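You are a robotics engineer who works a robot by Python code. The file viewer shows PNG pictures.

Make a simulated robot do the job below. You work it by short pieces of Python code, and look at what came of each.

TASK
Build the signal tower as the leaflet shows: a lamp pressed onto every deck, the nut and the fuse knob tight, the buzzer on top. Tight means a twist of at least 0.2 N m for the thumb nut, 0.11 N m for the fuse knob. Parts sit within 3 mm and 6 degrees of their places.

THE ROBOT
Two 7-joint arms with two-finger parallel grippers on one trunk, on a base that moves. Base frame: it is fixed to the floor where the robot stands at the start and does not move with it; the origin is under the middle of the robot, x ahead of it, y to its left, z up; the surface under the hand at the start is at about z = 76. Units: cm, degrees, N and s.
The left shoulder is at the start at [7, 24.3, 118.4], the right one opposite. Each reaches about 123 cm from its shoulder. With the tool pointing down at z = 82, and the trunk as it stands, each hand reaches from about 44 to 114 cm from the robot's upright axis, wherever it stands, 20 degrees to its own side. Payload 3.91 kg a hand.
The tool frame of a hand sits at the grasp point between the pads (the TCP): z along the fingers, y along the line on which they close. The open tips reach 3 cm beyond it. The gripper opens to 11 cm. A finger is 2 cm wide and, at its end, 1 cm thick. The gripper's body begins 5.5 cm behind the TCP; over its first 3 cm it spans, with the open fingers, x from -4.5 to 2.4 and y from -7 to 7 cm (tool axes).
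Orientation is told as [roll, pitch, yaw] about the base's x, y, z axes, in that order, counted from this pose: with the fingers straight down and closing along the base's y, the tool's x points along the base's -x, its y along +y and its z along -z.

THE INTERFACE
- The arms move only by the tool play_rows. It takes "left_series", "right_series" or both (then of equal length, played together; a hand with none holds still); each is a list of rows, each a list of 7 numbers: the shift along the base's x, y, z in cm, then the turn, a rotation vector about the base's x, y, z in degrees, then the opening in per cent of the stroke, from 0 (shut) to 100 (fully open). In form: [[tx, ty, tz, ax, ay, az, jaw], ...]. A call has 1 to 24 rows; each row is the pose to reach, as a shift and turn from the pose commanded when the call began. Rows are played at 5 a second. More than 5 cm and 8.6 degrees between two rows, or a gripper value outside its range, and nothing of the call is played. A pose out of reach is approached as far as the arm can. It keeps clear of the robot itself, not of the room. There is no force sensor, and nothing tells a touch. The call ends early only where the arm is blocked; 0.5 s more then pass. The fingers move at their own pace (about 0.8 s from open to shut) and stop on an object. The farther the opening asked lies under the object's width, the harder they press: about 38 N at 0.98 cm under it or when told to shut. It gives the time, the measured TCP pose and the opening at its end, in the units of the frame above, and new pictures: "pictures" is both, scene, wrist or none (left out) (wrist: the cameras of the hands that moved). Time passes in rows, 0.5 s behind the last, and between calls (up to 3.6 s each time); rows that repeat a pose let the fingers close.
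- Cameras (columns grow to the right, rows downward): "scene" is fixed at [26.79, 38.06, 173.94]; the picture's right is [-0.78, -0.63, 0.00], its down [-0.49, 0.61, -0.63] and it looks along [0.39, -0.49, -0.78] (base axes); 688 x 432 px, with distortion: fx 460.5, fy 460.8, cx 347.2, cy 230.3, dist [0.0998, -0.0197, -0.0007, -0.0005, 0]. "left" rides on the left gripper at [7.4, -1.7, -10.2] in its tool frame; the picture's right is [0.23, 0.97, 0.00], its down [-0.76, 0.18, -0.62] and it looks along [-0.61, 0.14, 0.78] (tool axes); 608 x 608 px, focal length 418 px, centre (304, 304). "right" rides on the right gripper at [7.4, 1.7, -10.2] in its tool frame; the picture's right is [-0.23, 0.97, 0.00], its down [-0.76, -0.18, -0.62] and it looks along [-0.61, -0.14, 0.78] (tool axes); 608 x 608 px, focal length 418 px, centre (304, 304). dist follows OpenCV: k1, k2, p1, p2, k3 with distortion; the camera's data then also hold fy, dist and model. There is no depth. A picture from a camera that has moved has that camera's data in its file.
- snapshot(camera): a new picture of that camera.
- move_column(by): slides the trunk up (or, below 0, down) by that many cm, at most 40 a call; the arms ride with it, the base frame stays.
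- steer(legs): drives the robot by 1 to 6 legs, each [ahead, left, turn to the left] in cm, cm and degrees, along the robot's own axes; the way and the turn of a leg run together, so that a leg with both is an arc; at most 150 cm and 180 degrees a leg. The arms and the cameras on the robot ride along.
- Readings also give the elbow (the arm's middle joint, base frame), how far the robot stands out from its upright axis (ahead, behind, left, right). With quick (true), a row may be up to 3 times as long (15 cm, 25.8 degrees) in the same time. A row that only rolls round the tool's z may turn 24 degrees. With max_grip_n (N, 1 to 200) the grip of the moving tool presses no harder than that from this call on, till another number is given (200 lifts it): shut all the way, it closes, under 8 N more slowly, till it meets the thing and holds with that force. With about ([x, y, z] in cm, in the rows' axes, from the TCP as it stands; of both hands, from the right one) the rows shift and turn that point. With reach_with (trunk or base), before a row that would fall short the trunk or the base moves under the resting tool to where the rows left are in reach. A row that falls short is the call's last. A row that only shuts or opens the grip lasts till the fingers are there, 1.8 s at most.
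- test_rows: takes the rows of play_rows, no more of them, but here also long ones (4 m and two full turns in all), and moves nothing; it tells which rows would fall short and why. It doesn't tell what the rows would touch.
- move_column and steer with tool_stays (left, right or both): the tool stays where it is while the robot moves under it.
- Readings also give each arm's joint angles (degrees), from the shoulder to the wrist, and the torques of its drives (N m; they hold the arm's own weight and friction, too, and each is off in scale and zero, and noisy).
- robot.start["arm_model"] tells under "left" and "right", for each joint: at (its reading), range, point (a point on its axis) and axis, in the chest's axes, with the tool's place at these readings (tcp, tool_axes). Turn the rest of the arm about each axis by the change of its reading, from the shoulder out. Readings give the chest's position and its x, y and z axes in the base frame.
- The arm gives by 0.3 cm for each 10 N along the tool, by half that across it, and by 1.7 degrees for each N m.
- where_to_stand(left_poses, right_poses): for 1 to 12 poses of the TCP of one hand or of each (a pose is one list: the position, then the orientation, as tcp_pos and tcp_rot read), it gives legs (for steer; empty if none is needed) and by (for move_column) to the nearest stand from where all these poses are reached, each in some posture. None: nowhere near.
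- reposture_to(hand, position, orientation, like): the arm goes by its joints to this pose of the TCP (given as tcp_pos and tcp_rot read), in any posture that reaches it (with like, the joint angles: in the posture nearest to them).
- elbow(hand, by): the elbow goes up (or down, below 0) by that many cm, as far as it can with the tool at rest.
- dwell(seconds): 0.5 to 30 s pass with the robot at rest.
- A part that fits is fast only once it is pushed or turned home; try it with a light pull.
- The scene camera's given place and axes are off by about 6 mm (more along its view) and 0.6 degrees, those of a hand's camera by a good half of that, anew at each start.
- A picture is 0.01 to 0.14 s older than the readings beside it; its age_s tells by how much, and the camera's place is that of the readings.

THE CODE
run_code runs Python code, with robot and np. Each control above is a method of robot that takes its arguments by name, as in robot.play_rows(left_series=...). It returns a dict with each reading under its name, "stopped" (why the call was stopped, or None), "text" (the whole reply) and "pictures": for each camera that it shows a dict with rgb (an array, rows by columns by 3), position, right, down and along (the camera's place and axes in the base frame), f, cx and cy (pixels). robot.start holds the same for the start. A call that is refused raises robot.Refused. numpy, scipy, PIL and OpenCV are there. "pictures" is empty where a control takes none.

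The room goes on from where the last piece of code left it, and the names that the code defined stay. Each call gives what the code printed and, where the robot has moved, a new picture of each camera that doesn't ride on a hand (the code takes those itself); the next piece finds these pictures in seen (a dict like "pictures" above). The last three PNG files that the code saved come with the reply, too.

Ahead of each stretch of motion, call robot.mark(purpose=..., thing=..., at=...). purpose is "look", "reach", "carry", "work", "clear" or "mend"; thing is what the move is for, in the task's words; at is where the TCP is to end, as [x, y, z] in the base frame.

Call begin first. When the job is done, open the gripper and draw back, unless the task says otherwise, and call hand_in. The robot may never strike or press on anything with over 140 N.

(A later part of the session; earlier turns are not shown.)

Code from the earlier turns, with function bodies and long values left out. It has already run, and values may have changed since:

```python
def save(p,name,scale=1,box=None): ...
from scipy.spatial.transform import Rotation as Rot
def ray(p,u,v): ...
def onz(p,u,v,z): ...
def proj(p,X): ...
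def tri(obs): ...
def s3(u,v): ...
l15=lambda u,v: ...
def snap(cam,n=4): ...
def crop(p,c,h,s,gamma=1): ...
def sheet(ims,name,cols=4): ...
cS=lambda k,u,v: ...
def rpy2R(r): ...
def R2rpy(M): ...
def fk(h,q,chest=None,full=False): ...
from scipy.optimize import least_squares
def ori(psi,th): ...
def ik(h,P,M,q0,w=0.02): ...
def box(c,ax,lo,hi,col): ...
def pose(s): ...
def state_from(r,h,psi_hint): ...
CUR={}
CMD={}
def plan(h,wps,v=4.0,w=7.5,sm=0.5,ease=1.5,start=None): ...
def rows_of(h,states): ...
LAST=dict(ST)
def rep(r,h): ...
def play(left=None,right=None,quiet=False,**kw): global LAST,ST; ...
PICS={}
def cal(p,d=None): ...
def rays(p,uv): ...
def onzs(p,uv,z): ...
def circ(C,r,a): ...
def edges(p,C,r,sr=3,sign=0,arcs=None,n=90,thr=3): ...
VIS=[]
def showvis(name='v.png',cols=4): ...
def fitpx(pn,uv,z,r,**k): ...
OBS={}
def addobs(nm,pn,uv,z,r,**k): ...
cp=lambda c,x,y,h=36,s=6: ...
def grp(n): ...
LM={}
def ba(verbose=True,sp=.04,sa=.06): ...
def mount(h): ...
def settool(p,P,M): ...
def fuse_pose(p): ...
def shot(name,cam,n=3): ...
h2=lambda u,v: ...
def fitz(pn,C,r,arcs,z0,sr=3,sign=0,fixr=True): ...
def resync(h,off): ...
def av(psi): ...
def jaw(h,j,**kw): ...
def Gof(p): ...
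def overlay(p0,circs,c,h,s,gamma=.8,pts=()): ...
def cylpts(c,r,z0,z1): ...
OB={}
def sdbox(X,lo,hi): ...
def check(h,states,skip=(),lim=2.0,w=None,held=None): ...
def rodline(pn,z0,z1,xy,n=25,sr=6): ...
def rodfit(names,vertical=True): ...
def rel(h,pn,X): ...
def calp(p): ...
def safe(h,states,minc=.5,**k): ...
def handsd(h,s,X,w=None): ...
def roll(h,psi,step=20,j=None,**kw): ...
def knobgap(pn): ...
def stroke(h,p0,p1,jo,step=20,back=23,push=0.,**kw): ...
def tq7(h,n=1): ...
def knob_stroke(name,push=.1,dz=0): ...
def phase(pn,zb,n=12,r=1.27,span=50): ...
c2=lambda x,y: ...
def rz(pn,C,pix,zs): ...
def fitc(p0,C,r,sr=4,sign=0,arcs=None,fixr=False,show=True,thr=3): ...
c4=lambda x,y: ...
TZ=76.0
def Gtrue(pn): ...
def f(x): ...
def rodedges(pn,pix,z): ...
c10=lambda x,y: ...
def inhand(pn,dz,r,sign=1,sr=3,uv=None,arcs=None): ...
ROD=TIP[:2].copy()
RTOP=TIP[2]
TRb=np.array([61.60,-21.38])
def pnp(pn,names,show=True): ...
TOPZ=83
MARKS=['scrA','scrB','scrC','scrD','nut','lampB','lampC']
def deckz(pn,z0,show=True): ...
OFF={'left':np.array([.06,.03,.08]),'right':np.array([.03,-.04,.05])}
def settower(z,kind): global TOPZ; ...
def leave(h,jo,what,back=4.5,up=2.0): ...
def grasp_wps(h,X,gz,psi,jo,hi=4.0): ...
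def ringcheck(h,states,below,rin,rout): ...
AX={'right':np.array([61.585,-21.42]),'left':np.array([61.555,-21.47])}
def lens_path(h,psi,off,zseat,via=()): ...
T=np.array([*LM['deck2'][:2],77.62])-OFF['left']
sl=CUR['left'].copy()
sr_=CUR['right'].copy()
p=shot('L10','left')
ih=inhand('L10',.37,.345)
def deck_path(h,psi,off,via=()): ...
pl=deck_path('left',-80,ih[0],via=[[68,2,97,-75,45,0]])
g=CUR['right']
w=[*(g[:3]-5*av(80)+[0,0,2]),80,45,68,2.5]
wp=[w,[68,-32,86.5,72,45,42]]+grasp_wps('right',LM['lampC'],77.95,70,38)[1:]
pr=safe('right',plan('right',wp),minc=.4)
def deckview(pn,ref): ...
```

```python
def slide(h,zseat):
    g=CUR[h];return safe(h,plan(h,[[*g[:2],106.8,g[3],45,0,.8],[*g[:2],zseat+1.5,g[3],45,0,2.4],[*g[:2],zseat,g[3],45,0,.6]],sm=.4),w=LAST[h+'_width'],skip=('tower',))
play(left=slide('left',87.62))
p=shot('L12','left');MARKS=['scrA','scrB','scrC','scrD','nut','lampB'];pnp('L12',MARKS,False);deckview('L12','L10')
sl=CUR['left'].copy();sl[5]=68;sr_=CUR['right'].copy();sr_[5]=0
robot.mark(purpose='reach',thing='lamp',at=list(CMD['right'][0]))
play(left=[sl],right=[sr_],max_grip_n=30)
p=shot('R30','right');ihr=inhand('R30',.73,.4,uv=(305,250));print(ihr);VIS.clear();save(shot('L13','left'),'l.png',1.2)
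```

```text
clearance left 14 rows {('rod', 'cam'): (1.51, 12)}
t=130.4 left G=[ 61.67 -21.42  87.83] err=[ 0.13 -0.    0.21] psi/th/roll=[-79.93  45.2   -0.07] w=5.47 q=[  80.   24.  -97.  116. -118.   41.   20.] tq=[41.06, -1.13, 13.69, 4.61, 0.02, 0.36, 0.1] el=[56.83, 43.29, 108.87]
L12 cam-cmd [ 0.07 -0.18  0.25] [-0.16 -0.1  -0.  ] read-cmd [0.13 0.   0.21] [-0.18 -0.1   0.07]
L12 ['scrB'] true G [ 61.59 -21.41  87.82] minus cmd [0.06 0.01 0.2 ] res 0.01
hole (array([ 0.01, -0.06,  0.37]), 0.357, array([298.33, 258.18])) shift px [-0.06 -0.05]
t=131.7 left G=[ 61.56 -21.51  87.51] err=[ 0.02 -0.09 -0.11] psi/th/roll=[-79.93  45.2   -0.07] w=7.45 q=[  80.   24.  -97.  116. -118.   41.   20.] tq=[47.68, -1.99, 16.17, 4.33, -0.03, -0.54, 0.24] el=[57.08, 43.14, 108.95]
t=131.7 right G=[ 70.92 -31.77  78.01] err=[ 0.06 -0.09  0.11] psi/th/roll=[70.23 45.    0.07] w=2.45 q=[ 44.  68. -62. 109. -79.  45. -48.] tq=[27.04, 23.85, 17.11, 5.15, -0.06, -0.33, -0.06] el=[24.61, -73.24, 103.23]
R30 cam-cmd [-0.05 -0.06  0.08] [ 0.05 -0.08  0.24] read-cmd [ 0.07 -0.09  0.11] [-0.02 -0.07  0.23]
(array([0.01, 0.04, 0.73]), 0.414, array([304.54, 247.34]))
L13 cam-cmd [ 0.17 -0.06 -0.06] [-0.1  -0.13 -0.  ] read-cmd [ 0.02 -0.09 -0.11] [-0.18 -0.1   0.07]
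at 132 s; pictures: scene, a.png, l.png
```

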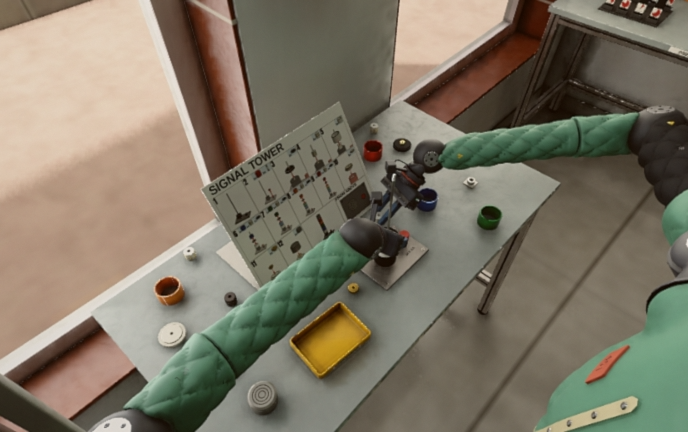

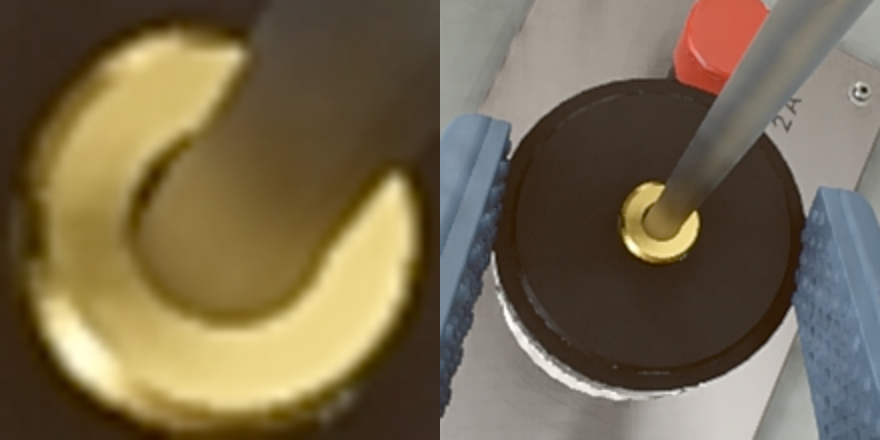

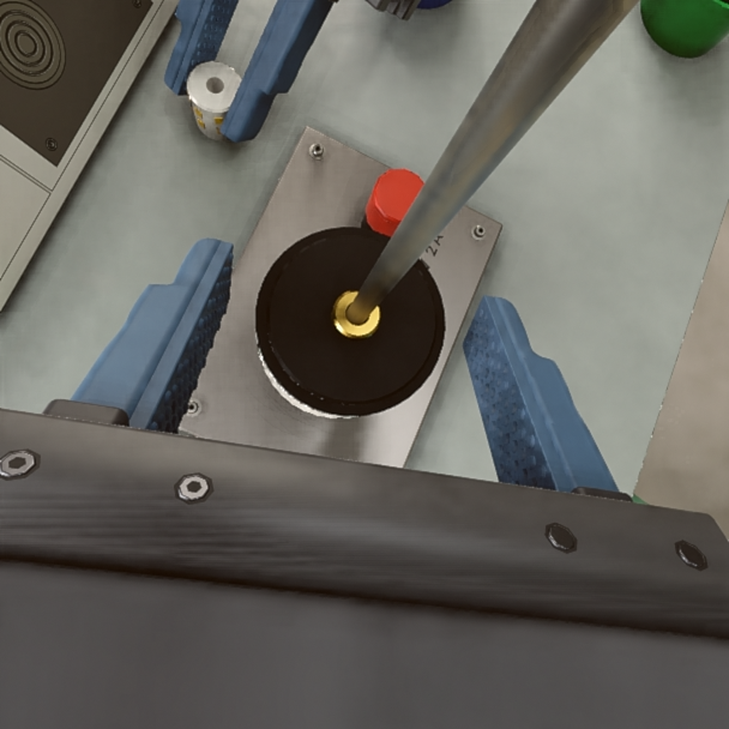

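```python
def flangez(pn,z0,arcs,r=2.9):
    p=PICS[pn];G=pnp(pn,MARKS,False);pc=cal(p);pc['position']=pc['position']+(G-Gof(p))
    C,_,_=fitc(p,[*(ROD-(G-Gof(p))[:2]),z0-(G-Gof(p))[2]],r,sr=4,arcs=arcs,show=False);E=edges(cal(p),C,r,2.5,0,arcs,n=180)
    so=least_squares(lambda x:np.linalg.norm(onzs(pc,E,x[2])[:,:2]-x[:2],axis=1)-r,[*ROD,z0],loss='soft_l1',f_scale=.02);return so.x
print('deck 2 flange',flangez('L13',87.05,[(-85,-20),(-200,-135)]))
Sc=cal(PICS['S0']);print('frame at lower left',[onz(Sc,25,405,z) for z in (70,90,110,130)])
settower(88.05,'lens');OB['tower']=np.vstack([cylpts(ROD,2.9,TZ,87.4),cylpts(ROD,.75,87.4,88.05)])
def lamp_path(h,psi,off,via=()):
    g=CUR[h];T=AX[h]-off[:2];a=av(psi)[:2]
    wp=[[*g[:2],g[2]+4.5,g[3],45,0,2.5],*via,[*(T-4.5*a),108.8,psi,45,0],[*(T-1.5*a),110.5,psi,45,0,2.6],[*T,110.0,psi,45,0,1.2],[*T,109.4,psi,45,0,.4],[*T,108.1,psi,45,0,.5]]
    pp=safe(h,plan(h,wp,sm=.35),w=2.5,held=(1.25,1.97,.75))
    ringcheck(h,[s for s in pp if np.linalg.norm(s[:2]-T)>.3],1.97,0,1.25)
    return pp
def turnoff(off,p0,p1): return Rot.from_euler('z',p1-p0,degrees=True).apply(off)
g=CUR['left'];w=[*(g[:3]-5*av(-80)+[0,0,1.5]),-80,45,68,3]
pl=plan('left',[w,[69,8,87,-75,45,68]]+grasp_wps('left',LM['deck3'],77.62,-70,68,hi=2));safe('left',pl);del OB['deck3']
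pr=lamp_path('right',80,turnoff(ihr[0],70,80),via=[[66,-29,100,78,45,0]])
robot.mark(purpose='carry',thing='lamp',at=list(pose([*ROD,89.4,80,45])[0]))
play(left=pl,right=pr)
def lampview(pn,ref):
    p=PICS[pn];a,b=inhand(pn,.73,.41),inhand(ref,.73,.41);VIS.clear();print('hole',a,'shift px',a[2]-b[2])
    crop(p,a[2],45,5,.8).save('a.png');return np.linalg.norm(a[2]-b[2])
shot('R31','right');lampview('R31','R30');save(shot('L14','left'),'l.png',1)
```

```text
L13 ['scrA', 'scrB'] true G [ 61.55 -21.51  87.46] minus cmd [ 0.02 -0.1  -0.16] res 0.03
deck 2 flange [ 61.56 -21.45  87.01]
frame at lower left [array([102.12,  51.99,  70.  ]), array([87.56, 49.23, 90.  ]), array([ 72.99,  46.48, 110.  ]), array([ 58.43,  43.72, 130.  ])]
clearance left 17 rows {('tower', 'finger'): (0.83, 0), ('rod', 'cam'): (1.84, 0), ('deck3', 'finger'): (0.61, 16)}
clearance right 18 rows {('rod', 'finger'): (0.94, 17)}
ring gap 0.67
t=136.3 left G=[72.45 22.69 77.5 ] err=[ 0.06  0.   -0.04] psi/th/roll=[-70.1  45.2   0. ] w=7.45 q=[  75.   62. -100.  110.  -77.   30.  -39.] tq=[35.65, 7.63, 16.35, 4.46, 0.38, -0.61, 0.06] el=[34.14, 70.31, 110.44]
t=136.3 right G=[ 61.68 -21.52 108.19] err=[ 0.09 -0.06  0.09] psi/th/roll=[80.07 44.8  -0.07] w=2.4 q=[ 63.  69. -53. 128. -71.  64. -26.] tq=[28.59, 13.7, 17.02, 0.18, 0.2, -0.61, -0.09] el=[27.68, -73.64, 110.47]
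R31 cam-cmd [-0.01 -0.03  0.17] [-0.13  0.07  0.06] read-cmd [ 0.1  -0.05  0.1 ] [-0.18  0.1   0.07]
hole (array([0.  , 0.05, 0.73]), 0.41, array([304.58, 247.34])) shift px [ 0.04 -0.  ]
L14 cam-cmd [ 0.17 -0.02 -0.03] [-0.18 -0.02 -0.13] read-cmd [ 0.06  0.01 -0.04] [-0.19 -0.07 -0.1 ]
at 136 s; pictures: scene, a.png, l.png
```

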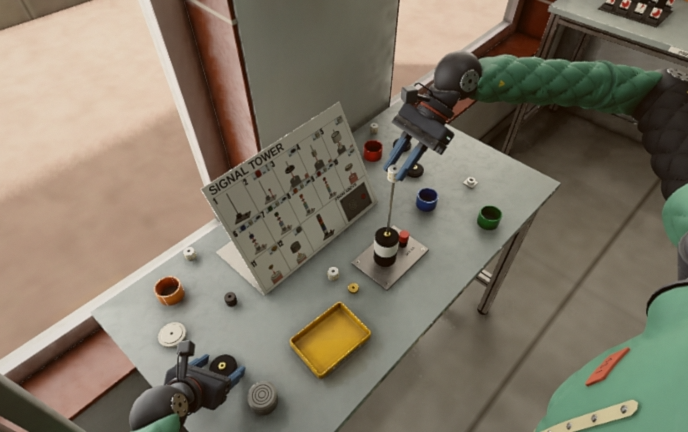

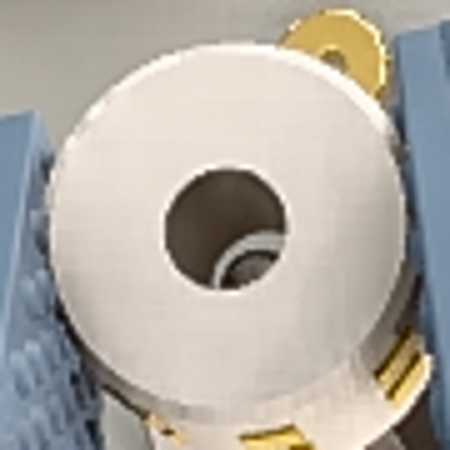

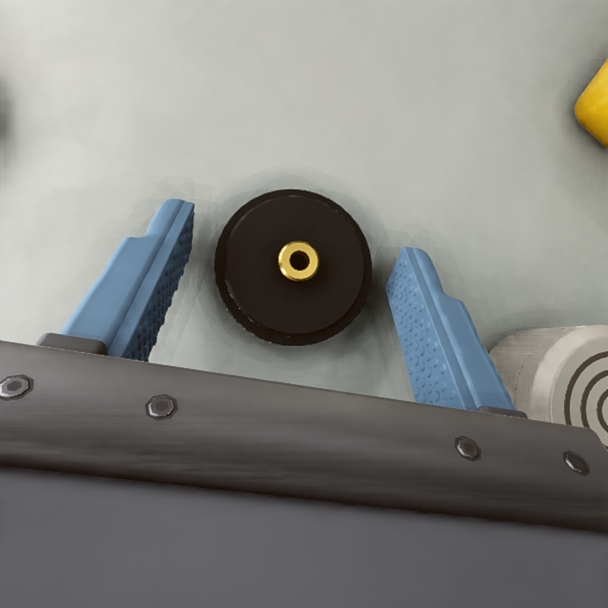

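```python
def lamp_home(h,zs,n1,n2):
    "zs: true G height with the lamp seated"
    g=CUR[h].copy();a=av(g[3])[:2];T=g[:2]
    pp=plan(h,[[*T,106.8,g[3],45,0,.9],[*T,zs+1.4,g[3],45,0,2.4],[*T,zs+.05,g[3],45,0,.55],[*(T+.15*a),zs-.55,g[3],45,0,.3]],sm=.35)
    safe(h,pp,w=2.5,skip=('tower',));play(**{h:pp})
    shot(n1,h);G=pnp(n1,MARKS,False);d1=deckz(n1,zs-2.3);print('pressed',d1)
    assert abs(d1[0]+2.32)<.2,'lamp not at the deck'
    robot.mark(purpose='work',thing='lamp',at=list(pose([*T,zs,g[3],45])[0]))
    play(**{h:plan(h,[[*T,zs+.55,g[3],45,0,.55]],ease=.5)})
    shot(n2,h);pnp(n2,MARKS,False);d2=deckz(n2,zs-1.8);print('pulled',d2,'front rim moved px',d2[2]-d1[2]);showvis()
    return abs(d2[2]-d1[2])<1
ok=lamp_home('right',89.35,'R32','R33');print(ok)
```

```text
clearance right 15 rows {('rod', 'finger'): (0.94, 14), ('rod', 'cam'): (1.34, 14)}
t=139.4 right G=[ 61.56 -21.36  89.43] err=[-0.05 -0.04  0.63] psi/th/roll=[80.04 45.3  -0.14] w=2.4 q=[ 49.  69. -60. 125. -82.  51. -36.] tq=[18.57, 19.76, 9.58, 1.59, -1.09, 0.98, -0.22] el=[25.12, -73.78, 105.48]
R32 cam-cmd [-0.15 -0.12  0.72] [0.33 0.03 0.04] read-cmd [-0.05 -0.05  0.63] [0.32 0.09 0.04]
R32 ['scrC', 'nut', 'lampB'] true G [ 61.59 -21.45  89.46] minus cmd [-0.03 -0.14  0.66] res 0.07
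pressed (-2.299, 0.03, 198.97, 336.29)
t=140.4 right G=[ 61.63 -21.55  89.87] err=[ 0.04 -0.09 -0.03] psi/th/roll=[80.11 44.8  -0.21] w=2.4 q=[ 49.  69. -60. 126. -82.  52. -36.] tq=[28.1, 19.77, 18.16, 4.39, 0.12, -1.27, -0.04] el=[25.05, -73.65, 105.51]
R33 cam-cmd [-0.06  0.03  0.07] [-0.26  0.25  0.11] read-cmd [ 0.05 -0.08 -0.02] [-0.16  0.24  0.11]
R33 ['scrC', 'nut', 'lampB'] true G [ 61.63 -21.46  89.87] minus cmd [ 0.04  0.01 -0.03] res 0.08
pulled (-2.353, 0.017, 199.31, 335.99) front rim moved px 0.3400000000000034
True
at 140 s; pictures: scene, v.png
```

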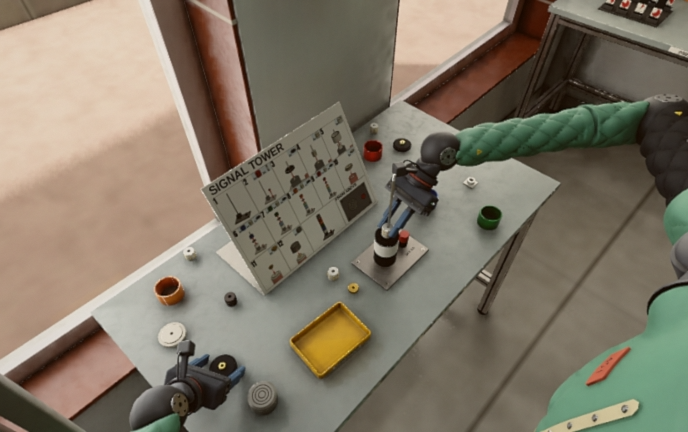

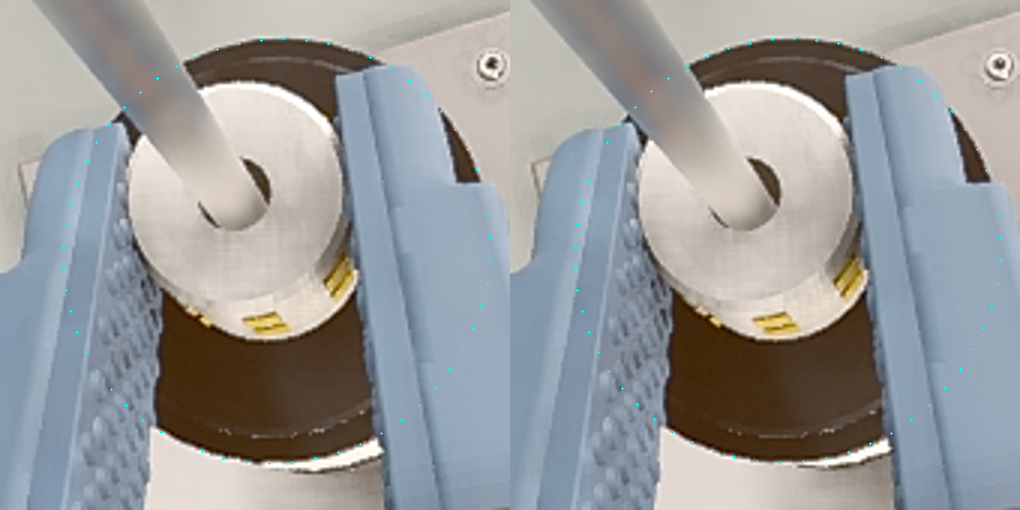

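```python
def setback(h,z): play(**{h:plan(h,[[*CUR[h][:2],z,CUR[h][3],45,0,.55]],ease=.5)},quiet=True)
setback('right',89.33);settower(90.2,'lamp')
w=leave('right',42,'lamp')
wp=[w,[63.5,-38,89,80,45,70]]+grasp_wps('right',LM['blue'],78.9,80,70)
pr=safe('right',plan('right',wp),minc=.4);del OB['blue']
robot.mark(purpose='reach',thing='blue lens',at=list(pose(wp[-1])[0]))
play(right=pr,quiet=True);jaw('right',0,max_grip_n=15)
p=shot('R34','right');ih=inhand('R34',.9,2.87,sign=0,arcs=[(40,120),(220,300)]);print(ih);showvis()
```

```text
clearance right 13 rows {('tower', 'finger'): (0.6, 0), ('rod', 'finger'): (2.0, 0), ('rod', 'cam'): (1.74, 0), ('blue', 'finger'): (0.94, 10)}
t=146.1 right G=[ 64.1  -45.45  78.88] err=[-0.05 -0.06  0.03] psi/th/roll=[80.07 45.   -0.07] w=5.7 q=[ 38.  80. -58. 105. -58.  53. -77.] tq=[20.71, 32.46, 16.7, 3.87, 0.27, 0.0, -0.09] el=[16.45, -76.74, 109.59]
R34 cam-cmd [-0.07 -0.19  0.06] [-0.06  0.08  0.11] read-cmd [-0.05 -0.06  0.03] [0.01 0.07 0.07]
(array([-0.  , -0.02,  0.9 ]), 2.876, array([304.26, 248.02]))
at 146 s; pictures: scene, v.png
```

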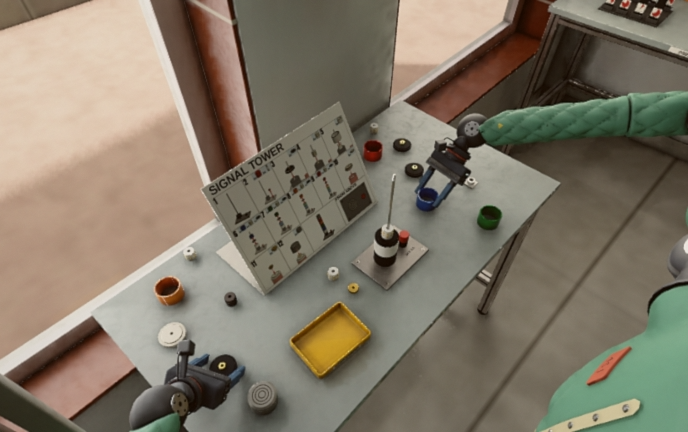

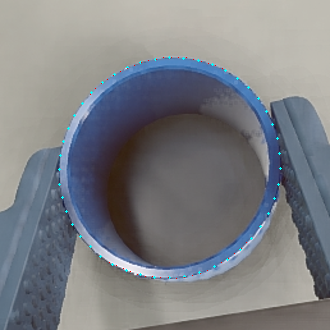

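```python
pr=lens_path('right',80,ih[0],89.9)
robot.mark(purpose='carry',thing='blue lens',at=list(pose(pr[-1])[0]))
play(right=pr)
p=shot('R35','right');save(p,'r.png',1.2);pnp('R35',MARKS,False)
print(inhand('R35',.9,2.87,sign=0,arcs=[(30,80),(220,300)]));VIS.clear()
crop(shot('S7','scene'),(388,232),30,10,.8).save('a.png')
```

```text
clearance right 23 rows {('rod', 'cam'): (1.39, 19)}
ring gap 0.99
t=150.9 right G=[ 61.56 -21.54  90.15] err=[-0.03 -0.14  0.25] psi/th/roll=[80.04 45.   -0.14] w=5.7 q=[ 49.  69. -59. 126. -82.  52. -36.] tq=[24.33, 21.39, 15.41, 3.35, 0.02, -0.2, -0.05] el=[25.23, -73.72, 105.25]
R35 cam-cmd [0.05 0.09 0.33] [-0.06  0.01  0.01] read-cmd [-0.02 -0.14  0.25] [0.02 0.14 0.04]
R35 ['nut', 'lampB'] true G [ 61.65 -21.39  90.13] minus cmd [0.06 0.01 0.23] res 0.09
(array([ 0.  , -0.01,  0.9 ]), 2.873, array([304.27, 247.7 ]))
at 151 s; pictures: scene, r.png, a.png
```

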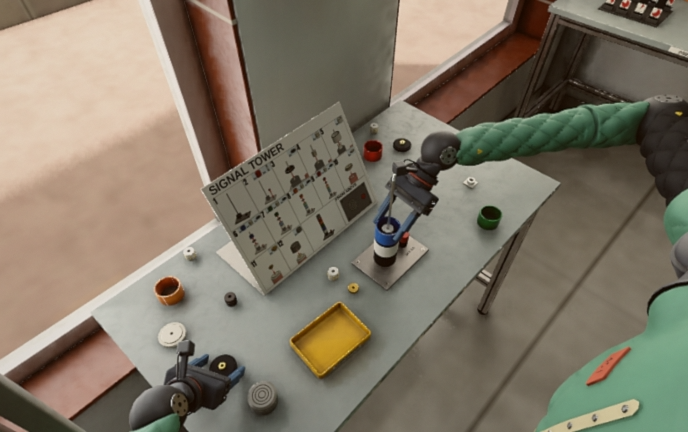

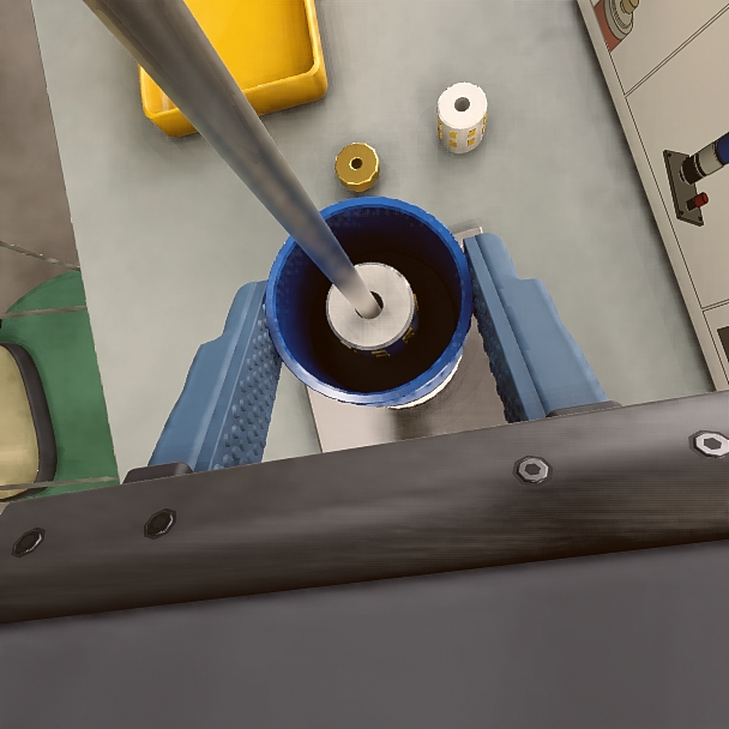

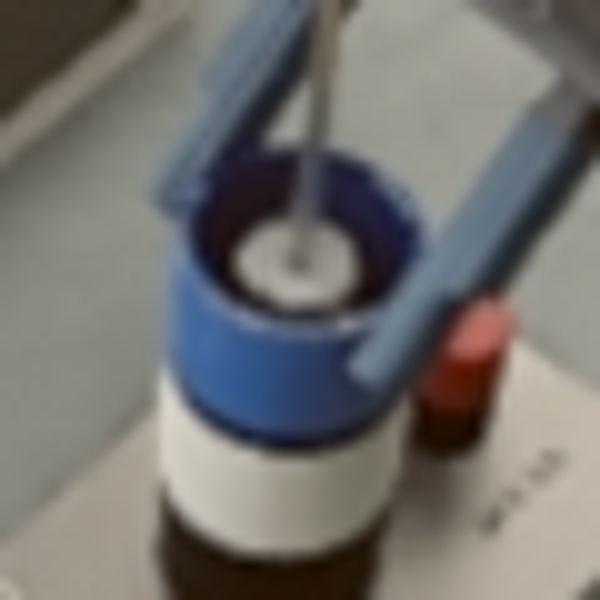

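```python
settower(91.05,'lens')
def swap(hclose,hopen,jo,F,thing):
    a=CUR[hclose].copy();a[5]=0;b=CUR[hopen].copy();b[5]=jo
    robot.mark(purpose='reach',thing=thing,at=list(CMD[hclose][0]));play(**{hclose:[a],hopen:[b]},max_grip_n=F)
swap('left','right',68,20,'deck')
shot('L15','left');ih=inhand('L15',.39,.345);print(ih);VIS.clear()
pl=deck_path('left',-80,turnoff(ih[0],-70,-80),via=[[68,6,98,-75,45,0]])
g=CUR['right'];w=[*(g[:3]-5*av(80)+[0,0,1]),80,45,68,3]
LE=LM['lampE']
pr=safe('right',plan('right',[w,[66,-46,91,70,45,55],[*(LE-1.0*av(35))[:2],83.5,35,45,40]]),minc=.4)
print(robot.test_rows(right_series=rows_of('right',pr))['text'])
robot.mark(purpose='carry',thing='deck',at=list(pose([*ROD,92.3,-80,45])[0]))
play(left=pl,right=pr)
shot('L16','left');deckview('L16','L15');save(shot('R36','right'),'r.png',1.2)
```

```text
t=152.2 left G=[72.49 22.76 77.54] err=[ 0.1   0.08 -0.  ] psi/th/roll=[-70.16  45.    -0.14] w=5.63 q=[  75.   62. -100.  110.  -78.   30.  -39.] tq=[36.14, 8.29, 17.25, 4.39, 0.14, -0.27, 0.25] el=[34.25, 70.41, 110.67]
t=152.2 right G=[ 61.6  -21.38  89.97] err=[0.01 0.02 0.07] psi/th/roll=[80.07 45.   -0.07] w=7.51 q=[ 49.  69. -59. 126. -82.  52. -36.] tq=[26.63, 20.49, 17.09, 5.26, 0.35, -0.56, -0.11] el=[25.23, -73.72, 105.25]
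L15 cam-cmd [ 0.29 -0.03 -0.05] [-0.   -0.2  -0.19] read-cmd [ 0.1   0.08 -0.  ] [ 0.05 -0.13 -0.16]
(array([0.01, 0.  , 0.39]), 0.345, array([298.  , 259.69]))
clearance left 23 rows {}
ring gap 0.71
clearance right 17 rows {('tower', 'finger'): (0.86, 0), ('rod', 'cam'): (1.71, 0)}
every row is in reach
t=157.6 left G=[ 61.54 -21.59 108.43] err=[-0.01 -0.12  0.03] psi/th/roll=[-79.53  44.8   -0.07] w=5.63 q=[ 99.  25. -93. 118. -97.  44.  20.] tq=[46.15, 0.27, 18.17, -3.75, -0.17, -0.81, 0.37] el=[57.28, 43.38, 125.94]
t=157.6 right G=[ 93.81 -62.24  83.49] err=[ 0.13 -0.06 -0.01] psi/th/roll=[35.37 44.9  -0.07] w=4.47 q=[ 55.  63. -58.  71. -76.  48. -43.] tq=[38.06, 23.66, 18.46, 3.97, 0.25, -0.39, -0.08] el=[30.92, -70.76, 104.25]
L16 cam-cmd [ 0.17 -0.22  0.08] [ 0.11 -0.02  0.25] read-cmd [-0.02 -0.12  0.04] [ 0.21 -0.03  0.47]
hole (array([ 0.01, -0.01,  0.37]), 0.347, array([297.98, 259.61])) shift px [-0.02 -0.09]
R36 cam-cmd [ 0.04 -0.06 -0.01] [-0.08  0.03  0.32] read-cmd [ 0.14 -0.07 -0.  ] [0.   0.12 0.37]
at 158 s; pictures: scene, a.png, r.png
```

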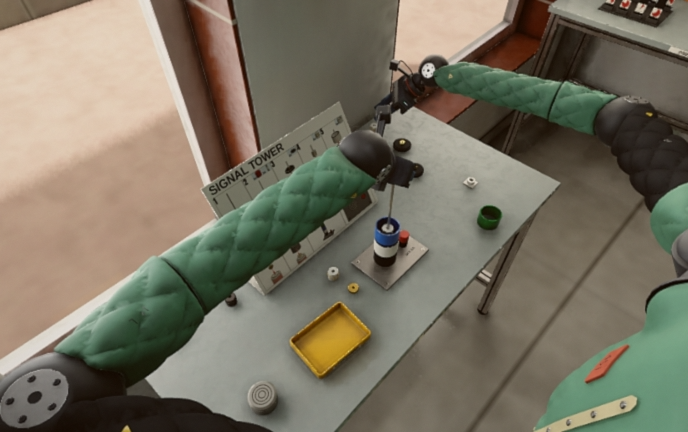

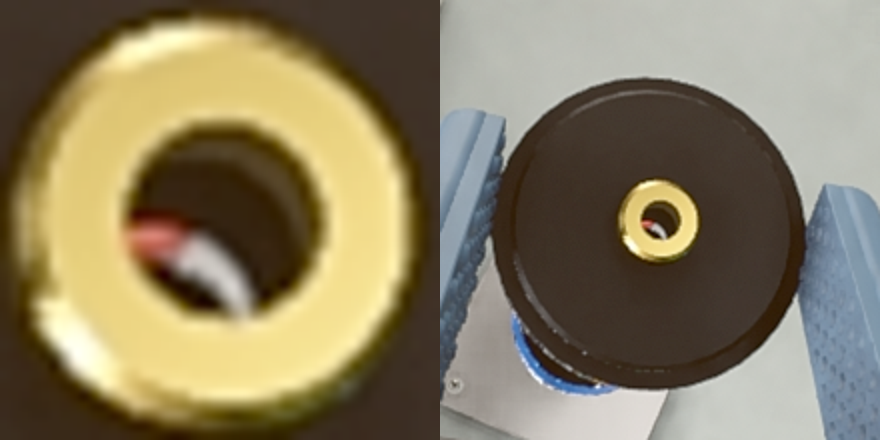

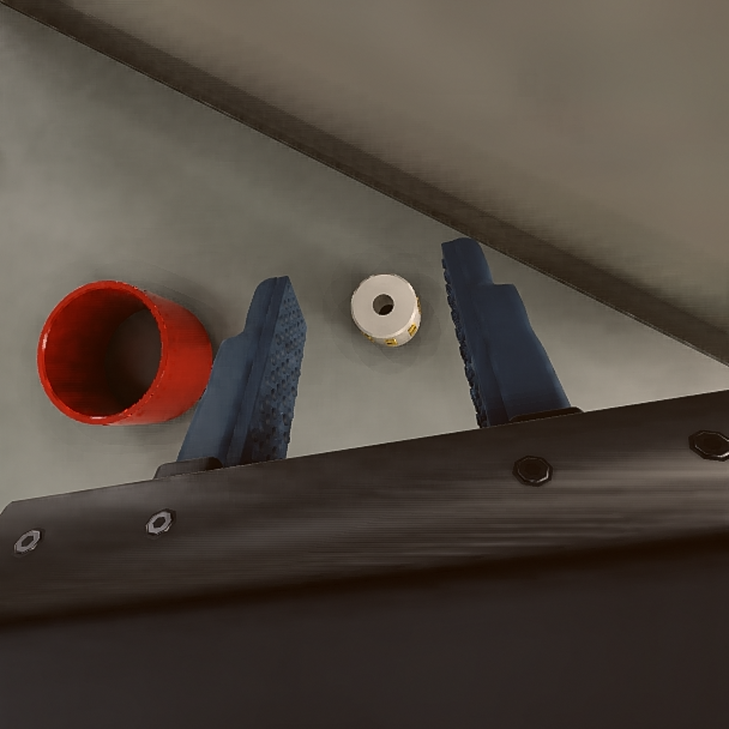

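```python
k12=lambda u,v:(u/1.2-.08,v/1.2-.08)
addobs('lampE','R36',k12(383,304),78.72,.41,sr=2,sign=1);addobs('red','R36',k12(103,352),79.81,2.87,sr=3,arcs=[(30,260)]);showvis()
pc=cal(PICS['R36']);print('table edge',onzs(pc,[k12(200,102),k12(460,228),k12(700,358)],76))
OB['pillar']=np.array([[99.0+.075*(y+62),y,z] for y in np.arange(-72,-8,1.) for z in np.arange(76,120,1.)])
LM['lampE']=onz(pc,*OBS[('lampE','R36')],78.72);LM['red']=onz(pc,*OBS[('red','R36')],79.81);print(LM['lampE'],LM['red'])
T=rel('right','R36',[*LM['lampE'][:2],77.97]);T[2]=77.92;print(T,LM['lampE'][:2]-OFF['right'][:2])
T[:2]=(T[:2]+LM['lampE'][:2]-OFF['right'][:2])/2;del OB['lampE']
pr=safe('right',plan('right',[[*T[:2],80.5,35,45,36,2],[*T,35,45,34,1.2]]))
play(left=slide('left',92.3),right=pr)
p=shot('L17','left');pnp('L17',MARKS,False);deckview('L17','L15')
swap('right','left',68,30,'lamp')
shot('R37','right');ihr=inhand('R37',.73,.41);print(ihr);VIS.clear();shot('L18','left')
print('deck 3 flange',flangez('L18',91.7,[(-85,-20),(-200,-135)]))
```

```text
lampE R36 [ 94.59 -61.6   78.72] 0.409 [319.1  253.65]
red R36 [ 88.1  -52.31  79.81] 2.888 [ 84.17 292.96]
table edge [[100.4  -48.33  76.  ]
 [ 99.43 -62.65  76.  ]
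 [ 98.2  -73.59  76.  ]]
[ 94.59 -61.6   78.72] [ 88.1  -52.31  79.81]
[ 94.5  -61.54  77.92] [ 94.56 -61.56]
clearance right 6 rows {('pillar', 'finger'): (1.53, 4)}
clearance left 12 rows {('rod', 'cam'): (1.45, 9)}
t=160.2 left G=[ 61.65 -21.63  92.31] err=[ 0.1  -0.16  0.01] psi/th/roll=[-79.66  44.9   -0.14] w=5.61 q=[  88.   24. -100.  117. -114.   38.   24.] tq=[44.21, -0.43, 15.48, 1.82, -0.02, -0.6, 0.01] el=[57.85, 42.69, 115.97]
t=160.2 right G=[ 94.61 -61.53  77.96] err=[0.08 0.02 0.04] psi/th/roll=[34.78 45.   -0.28] w=3.78 q=[ 52.  59. -58.  67. -75.  46. -46.] tq=[38.73, 24.44, 17.92, 4.17, 0.27, -0.42, -0.11] el=[32.15, -68.99, 101.78]
L17 cam-cmd [ 0.22 -0.1   0.13] [ 0.23 -0.05  0.2 ] read-cmd [ 0.09 -0.16  0.02] [ 0.12 -0.12  0.34]
L17 ['scrB'] true G [ 61.56 -21.57  92.39] minus cmd [ 0.01 -0.1   0.09] res 0.02
hole (array([-0.  ,  0.07,  0.37]), 0.357, array([297.54, 261.76])) shift px [-0.46  2.07]
t=161.5 left G=[ 61.48 -21.51  92.23] err=[-0.07 -0.04 -0.07] psi/th/roll=[-79.7  44.7   0. ] w=7.5 q=[  88.   24. -100.  117. -114.   38.   24.] tq=[45.71, -0.44, 19.02, 3.18, 0.19, -0.75, 0.26] el=[57.89, 43.0, 116.01]
t=161.5 right G=[ 94.61 -61.61  78.1 ] err=[ 0.08 -0.06  0.18] psi/th/roll=[34.87 45.   -0.07] w=2.45 q=[ 52.  60. -58.  67. -76.  46. -46.] tq=[37.62, 23.95, 16.33, 3.88, 0.14, -0.41, -0.05] el=[31.92, -69.17, 101.77]
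R37 cam-cmd [-0.   -0.05  0.24] [ 0.13  0.01 -0.07] read-cmd [ 0.08 -0.06  0.18] [ 0.06  0.04 -0.13]
(array([-0.04, -0.04,  0.73]), 0.412, array([305.59, 250.03]))
L18 cam-cmd [ 0.19 -0.08  0.06] [ 0.21 -0.05  0.24] read-cmd [-0.07 -0.05 -0.06] [0.3  0.05 0.3 ]
L18 ['scrA', 'scrC'] true G [ 61.56 -21.47  92.27] minus cmd [ 0.01  0.   -0.03] res 0.05
deck 3 flange [ 61.62 -21.5   91.71]
at 162 s; pictures: scene, v.png, a.png
```

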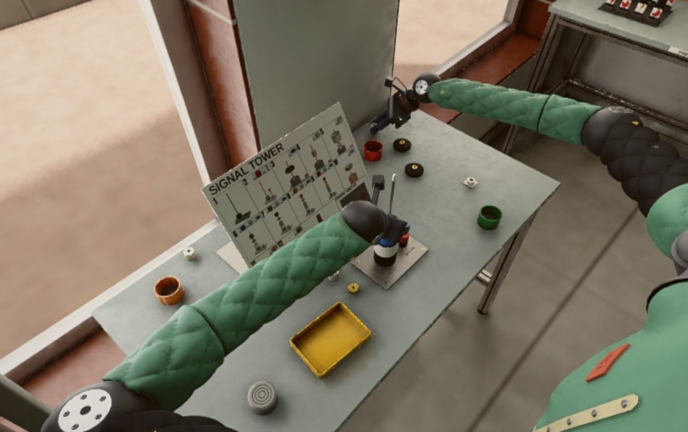

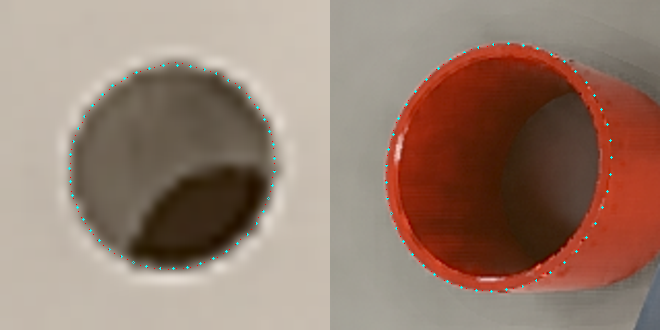

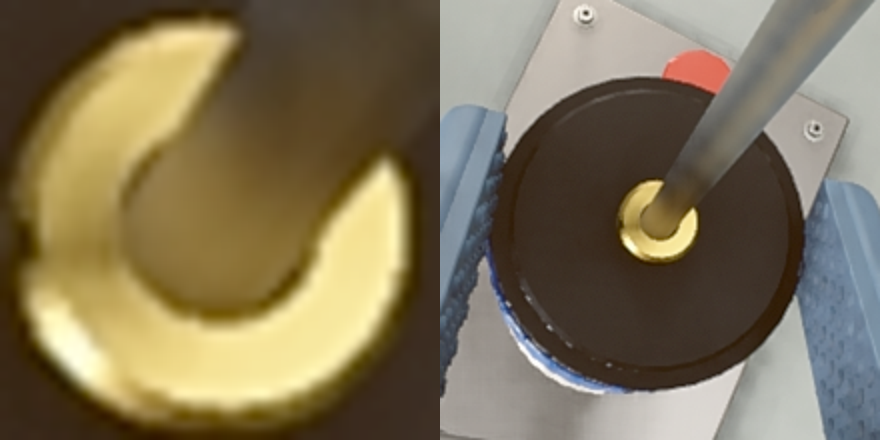

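```python
OB['tower']=np.vstack([cylpts(ROD,2.9,TZ,92.05),cylpts(ROD,.75,92,92.7)]);TOPZ=92.7
g=CUR['left'];w=[*(g[:3]-5.5*av(-80)+[0,0,.8]),-80,45,68,3]
pl=plan('left',[w,[66,-9,88,-78,45,45]]+grasp_wps('left',LM['lampB'],77.97,-75,38,hi=2)[1:]);safe('left',pl);del OB['lampB']
pr=lamp_path('right',80,turnoff(ihr[0],35,80),via=[[84,-57,90,45,45,0],[68,-42,102,70,45,0]])
robot.mark(purpose='carry',thing='lamp',at=list(pose([*ROD,94,80,45])[0]))
play(left=pl,right=pr)
shot('R38','right');lampview('R38','R37');save(shot('L19','left'),'l.png',1)
```

```text
clearance left 12 rows {('tower', 'finger'): (0.83, 0), ('rod', 'cam'): (1.77, 0), ('lampB', 'finger'): (0.6, 9), ('nut', 'finger'): (0.8, 11)}
clearance right 25 rows {('pillar', 'finger'): (1.93, 0), ('rod', 'finger'): (0.92, 24)}
ring gap 0.63
t=168.5 left G=[ 68.91 -10.07  77.89] err=[-0.05 -0.01 -0.  ] psi/th/roll=[-74.98  45.    -0.42] w=4.17 q=[  80.   33. -106.  110. -116.   29.   13.] tq=[45.34, -0.51, 17.19, 4.05, 0.16, -0.43, -0.1] el=[53.26, 50.8, 108.64]
t=168.5 right G=[ 61.7  -21.49 108.19] err=[ 0.12 -0.12  0.09] psi/th/roll=[79.63 44.7   0.07] w=2.45 q=[ 64.  69. -53. 128. -72.  64. -26.] tq=[28.06, 13.8, 17.4, 1.1, 0.27, -0.68, -0.19] el=[28.19, -73.4, 110.32]
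R38 cam-cmd [ 0.06 -0.04  0.15] [-0.23  0.07 -0.14] read-cmd [ 0.11 -0.11  0.1 ] [-0.31 -0.02 -0.37]
hole (array([ 0.  , -0.05,  0.73]), 0.409, array([305.63, 250.06])) shift px [0.04 0.03]
L19 cam-cmd [ 0.18 -0.1  -0.04] [ 0.11 -0.4  -0.07] read-cmd [-0.06 -0.01 -0.  ] [ 0.11 -0.41  0.02]
at 169 s; pictures: scene, a.png, l.png
```

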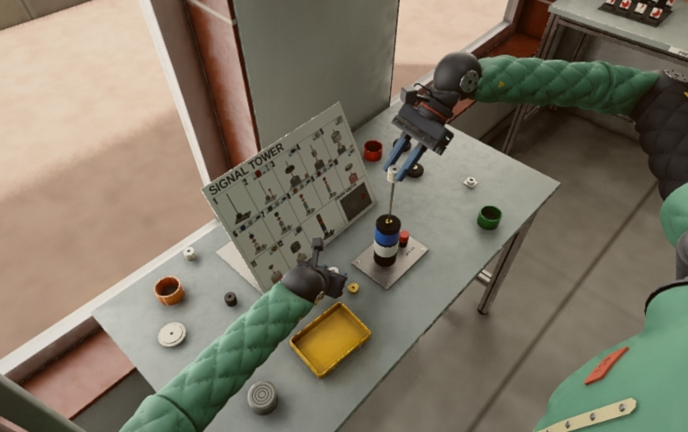

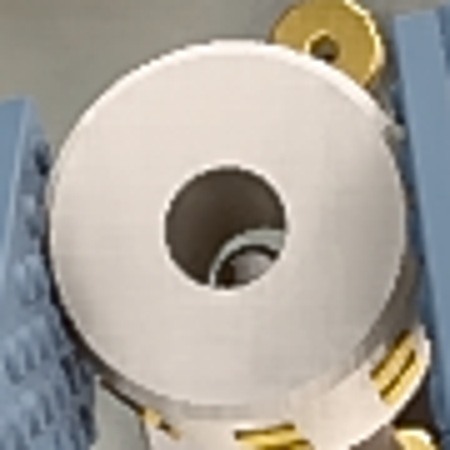

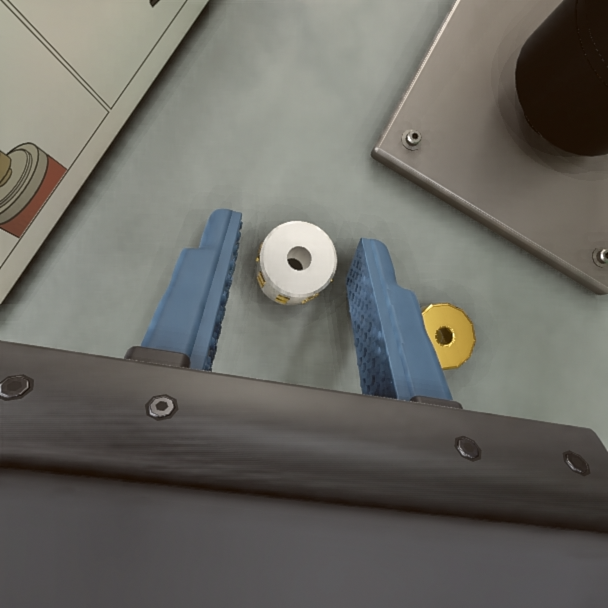

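```python
ok=lamp_home('right',94.05,'R39','R40');print(ok)
```

```text
clearance right 13 rows {('rod', 'finger'): (0.92, 12), ('rod', 'cam'): (1.28, 12)}
t=171.3 right G=[ 61.54 -21.39  94.02] err=[-0.07 -0.17  0.52] psi/th/roll=[79.83 45.1   0.07] w=2.45 q=[ 52.  69. -58. 127. -80.  54. -33.] tq=[19.02, 18.08, 8.92, 2.03, -0.69, 0.8, -0.11] el=[25.32, -73.85, 106.85]
R39 cam-cmd [-0.07 -0.12  0.66] [ 0.01 -0.13 -0.11] read-cmd [-0.07 -0.17  0.52] [ 0.09 -0.09 -0.17]
R39 ['nut', 'lampB'] true G [ 61.6  -21.36  94.17] minus cmd [-0.01 -0.14  0.67] res 0.07
pressed (-2.375, -0.048, 201.23, 338.14)
t=172.3 right G=[ 61.54 -21.29  94.56] err=[-0.04  0.07 -0.04] psi/th/roll=[79.94 44.8  -0.14] w=2.45 q=[ 53.  69. -58. 127. -80.  55. -32.] tq=[27.38, 18.4, 17.48, 3.61, 0.28, -0.68, -0.12] el=[25.95, -73.76, 106.45]
R40 cam-cmd [-0.11 -0.    0.08] [-0.17  0.1  -0.1 ] read-cmd [-0.04  0.08 -0.03] [-0.17  0.17 -0.06]
R40 ['nut', 'lampB'] true G [ 61.54 -21.4   94.69] minus cmd [-0.04 -0.03  0.09] res 0.1
few edges
pulled (-2.386, -0.054, 200.74, 338.13) front rim moved px -0.4899999999999807
True
at 172 s; pictures: scene, v.png
```

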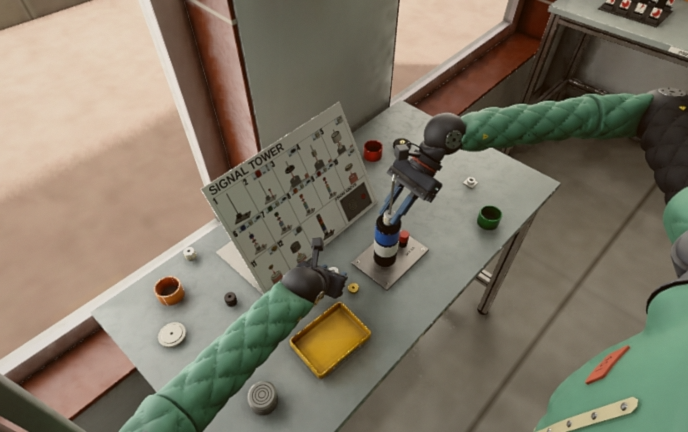

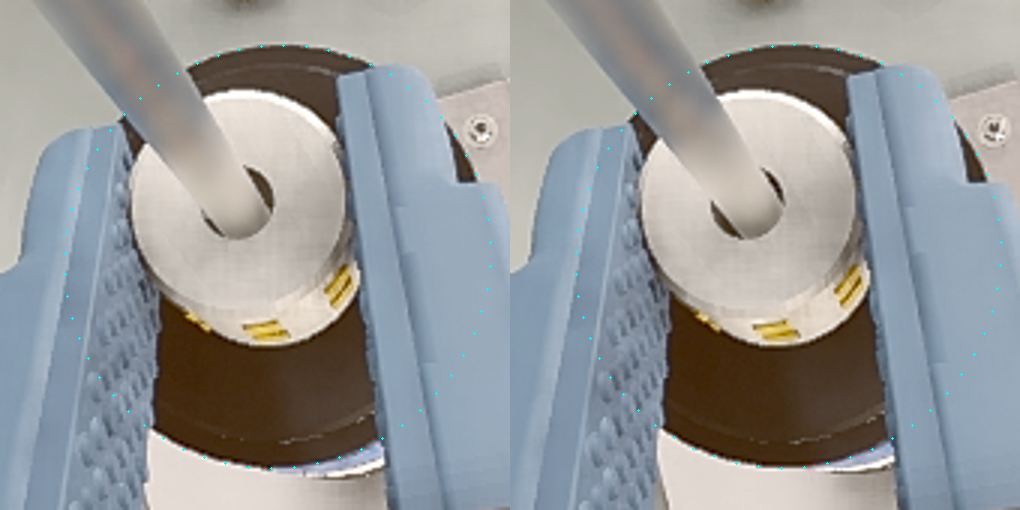

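```python
setback('right',94.0);settower(94.85,'lamp')
w=leave('right',42,'lamp',up=1.5)
wp=[w,[53,-42,90,80,45,70]]+grasp_wps('right',LM['green'],78.9,80,70)
pr=safe('right',plan('right',wp),minc=.4);del OB['green']
robot.mark(purpose='reach',thing='green lens',at=list(pose(wp[-1])[0]))
play(right=pr,quiet=True);jaw('right',0,max_grip_n=15)
p=shot('R41','right');ih=inhand('R41',.9,2.87,sign=0,arcs=[(40,120),(220,300)]);print(ih);showvis()
assert 5.5<LAST['right_width']<5.9 and np.linalg.norm(ih[0][:2])<.2 and abs(ih[1]-2.87)<.05
pr=lens_path('right',80,ih[0],94.55)
robot.mark(purpose='carry',thing='green lens',at=list(pose(pr[-1])[0]))
play(right=pr)
p=shot('R42','right');save(p,'r.png',1.2);pnp('R42',MARKS,False)
print(inhand('R42',.9,2.87,sign=0,arcs=[(30,80),(220,300)]));VIS.clear()
crop(shot('S8','scene'),(388,225),36,8,.8).save('a.png')
```

```text
clearance right 15 rows {('tower', 'finger'): (0.63, 0), ('rod', 'finger'): (1.98, 0), ('rod', 'cam'): (1.89, 0), ('green', 'finger'): (0.95, 14)}
t=178.6 right G=[ 47.53 -50.32  79.03] err=[ 0.04 -0.15  0.18] psi/th/roll=[80.25 44.9  -0.35] w=5.67 q=[ 36.  99. -71. 118. -44.  44. -95.] tq=[10.55, 34.34, 14.02, 1.35, 0.18, 0.21, 0.0] el=[5.34, -78.31, 122.34]
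R41 cam-cmd [-0.06  0.02  0.23] [-0.03  0.26  0.01] read-cmd [ 0.06 -0.15  0.19] [-0.04  0.37  0.25]
(array([ 0.02, -0.  ,  0.9 ]), 2.86, array([304.56, 247.35]))
clearance right 23 rows {}
ring gap 1.04
t=183.4 right G=[ 61.66 -21.4   94.72] err=[0.1  0.01 0.17] psi/th/roll=[79.94 45.2  -0.14] w=5.67 q=[ 50.  69. -54. 127. -80.  56. -33.] tq=[23.86, 20.15, 14.79, 2.31, -0.33, 0.18, -0.14] el=[25.47, -73.73, 105.95]
R42 cam-cmd [-0.04 -0.02  0.31] [0.24 0.09 0.16] read-cmd [0.1  0.01 0.17] [ 0.22  0.1  -0.06]
R42 ['nut', 'lampB'] true G [ 61.56 -21.44  94.79] minus cmd [-0.   -0.02  0.24] res 0.34
(array([0. , 0. , 0.9]), 2.857, array([304.13, 247.13]))
at 183 s; pictures: scene, v.png, r.png, a.png
```

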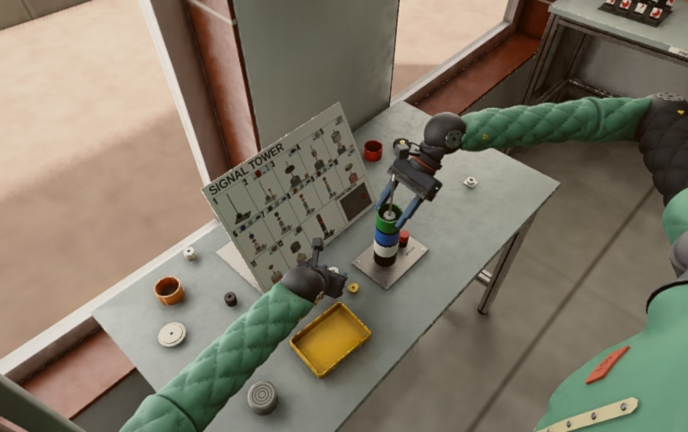

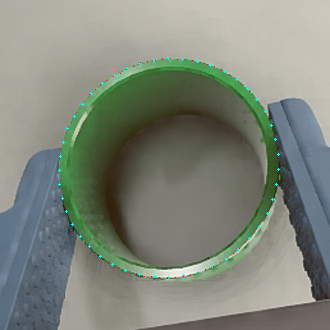

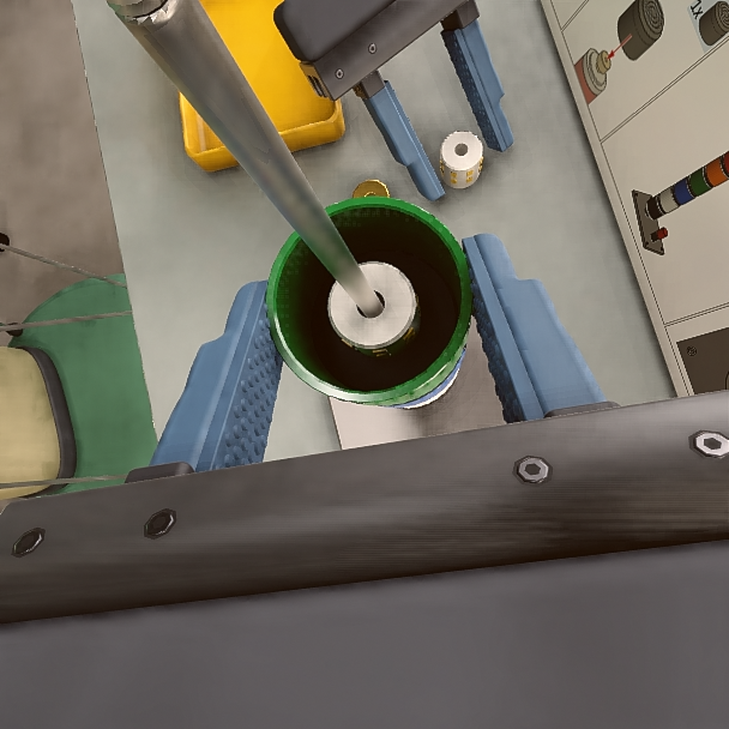

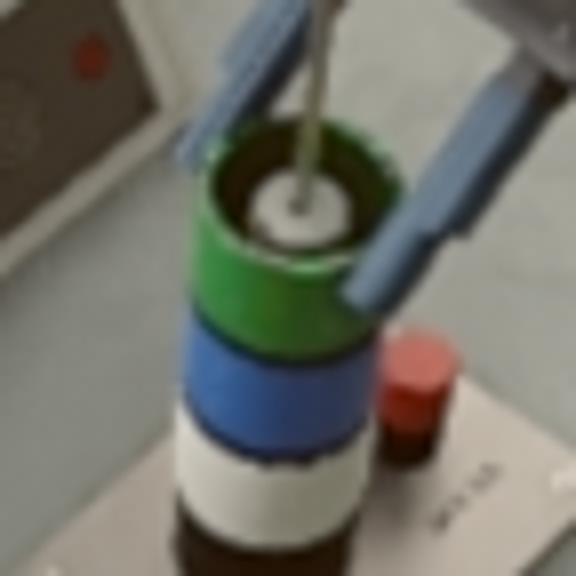

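```python
settower(95.65,'lens');OFF['right']=np.array([.03,-.04,.1])
w=leave('right',68,'green lens',back=5,up=1)
wp=[w,[69,-47,90,74,45,68]]+grasp_wps('right',LM['deck4'],77.62,70,68,hi=2.5)
pr=safe('right',plan('right',wp),minc=.4);del OB['deck4']
robot.mark(purpose='reach',thing='deck',at=list(pose(wp[-1])[0]))
play(right=pr,quiet=True);jaw('right',0,max_grip_n=20)
p=shot('R43','right');ih=inhand('R43',.37,.345);print(ih);showvis()
assert 5.3<LAST['right_width']<5.9 and np.linalg.norm(ih[0][:2])<.25 and abs(ih[1]-.345)<.03
pr=deck_path('right',80,turnoff(ih[0],70,80),via=[[67,-42,100,76,45,0]])
robot.mark(purpose='carry',thing='deck',at=list(pose([*ROD,96.9,80,45])[0]))
play(right=pr);shot('R44','right');deckview('R44','R43')
```

```text
clearance right 15 rows {('tower', 'finger'): (0.84, 0), ('deck4', 'finger'): (0.78, 13)}
t=188.9 right G=[ 74.28 -54.14  77.76] err=[0.14 0.11 0.24] psi/th/roll=[70.16 45.    0.14] w=5.64 q=[ 39.  73. -54.  89. -58.  57. -76.] tq=[27.82, 33.78, 18.88, 3.91, 0.55, -0.23, -0.08] el=[20.27, -75.0, 105.59]
R43 cam-cmd [-0.02  0.02  0.22] [-0.16 -0.09  0.09] read-cmd [0.14 0.11 0.24] [-0.05 -0.13  0.16]
(array([-0.03, -0.08,  0.37]), 0.351, array([307.03, 253.38]))
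clearance right 21 rows {}
ring gap 0.68
t=193.4 right G=[ 61.58 -21.33 108.57] err=[-0.03  0.01  0.17] psi/th/roll=[79.97 45.3  -0.07] w=5.64 q=[ 60.  68. -48. 128. -72.  66. -25.] tq=[29.12, 16.0, 16.62, 0.86, 0.23, -0.71, -0.08] el=[27.94, -73.34, 108.94]
R44 cam-cmd [-0.1   0.05  0.15] [ 0.32 -0.01  0.01] read-cmd [-0.03 -0.    0.17] [ 0.31  0.02 -0.03]
hole (array([-0.01, -0.08,  0.37]), 0.35, array([307.07, 253.3 ])) shift px [ 0.04 -0.07]
at 193 s; pictures: scene, v.png, a.png
```

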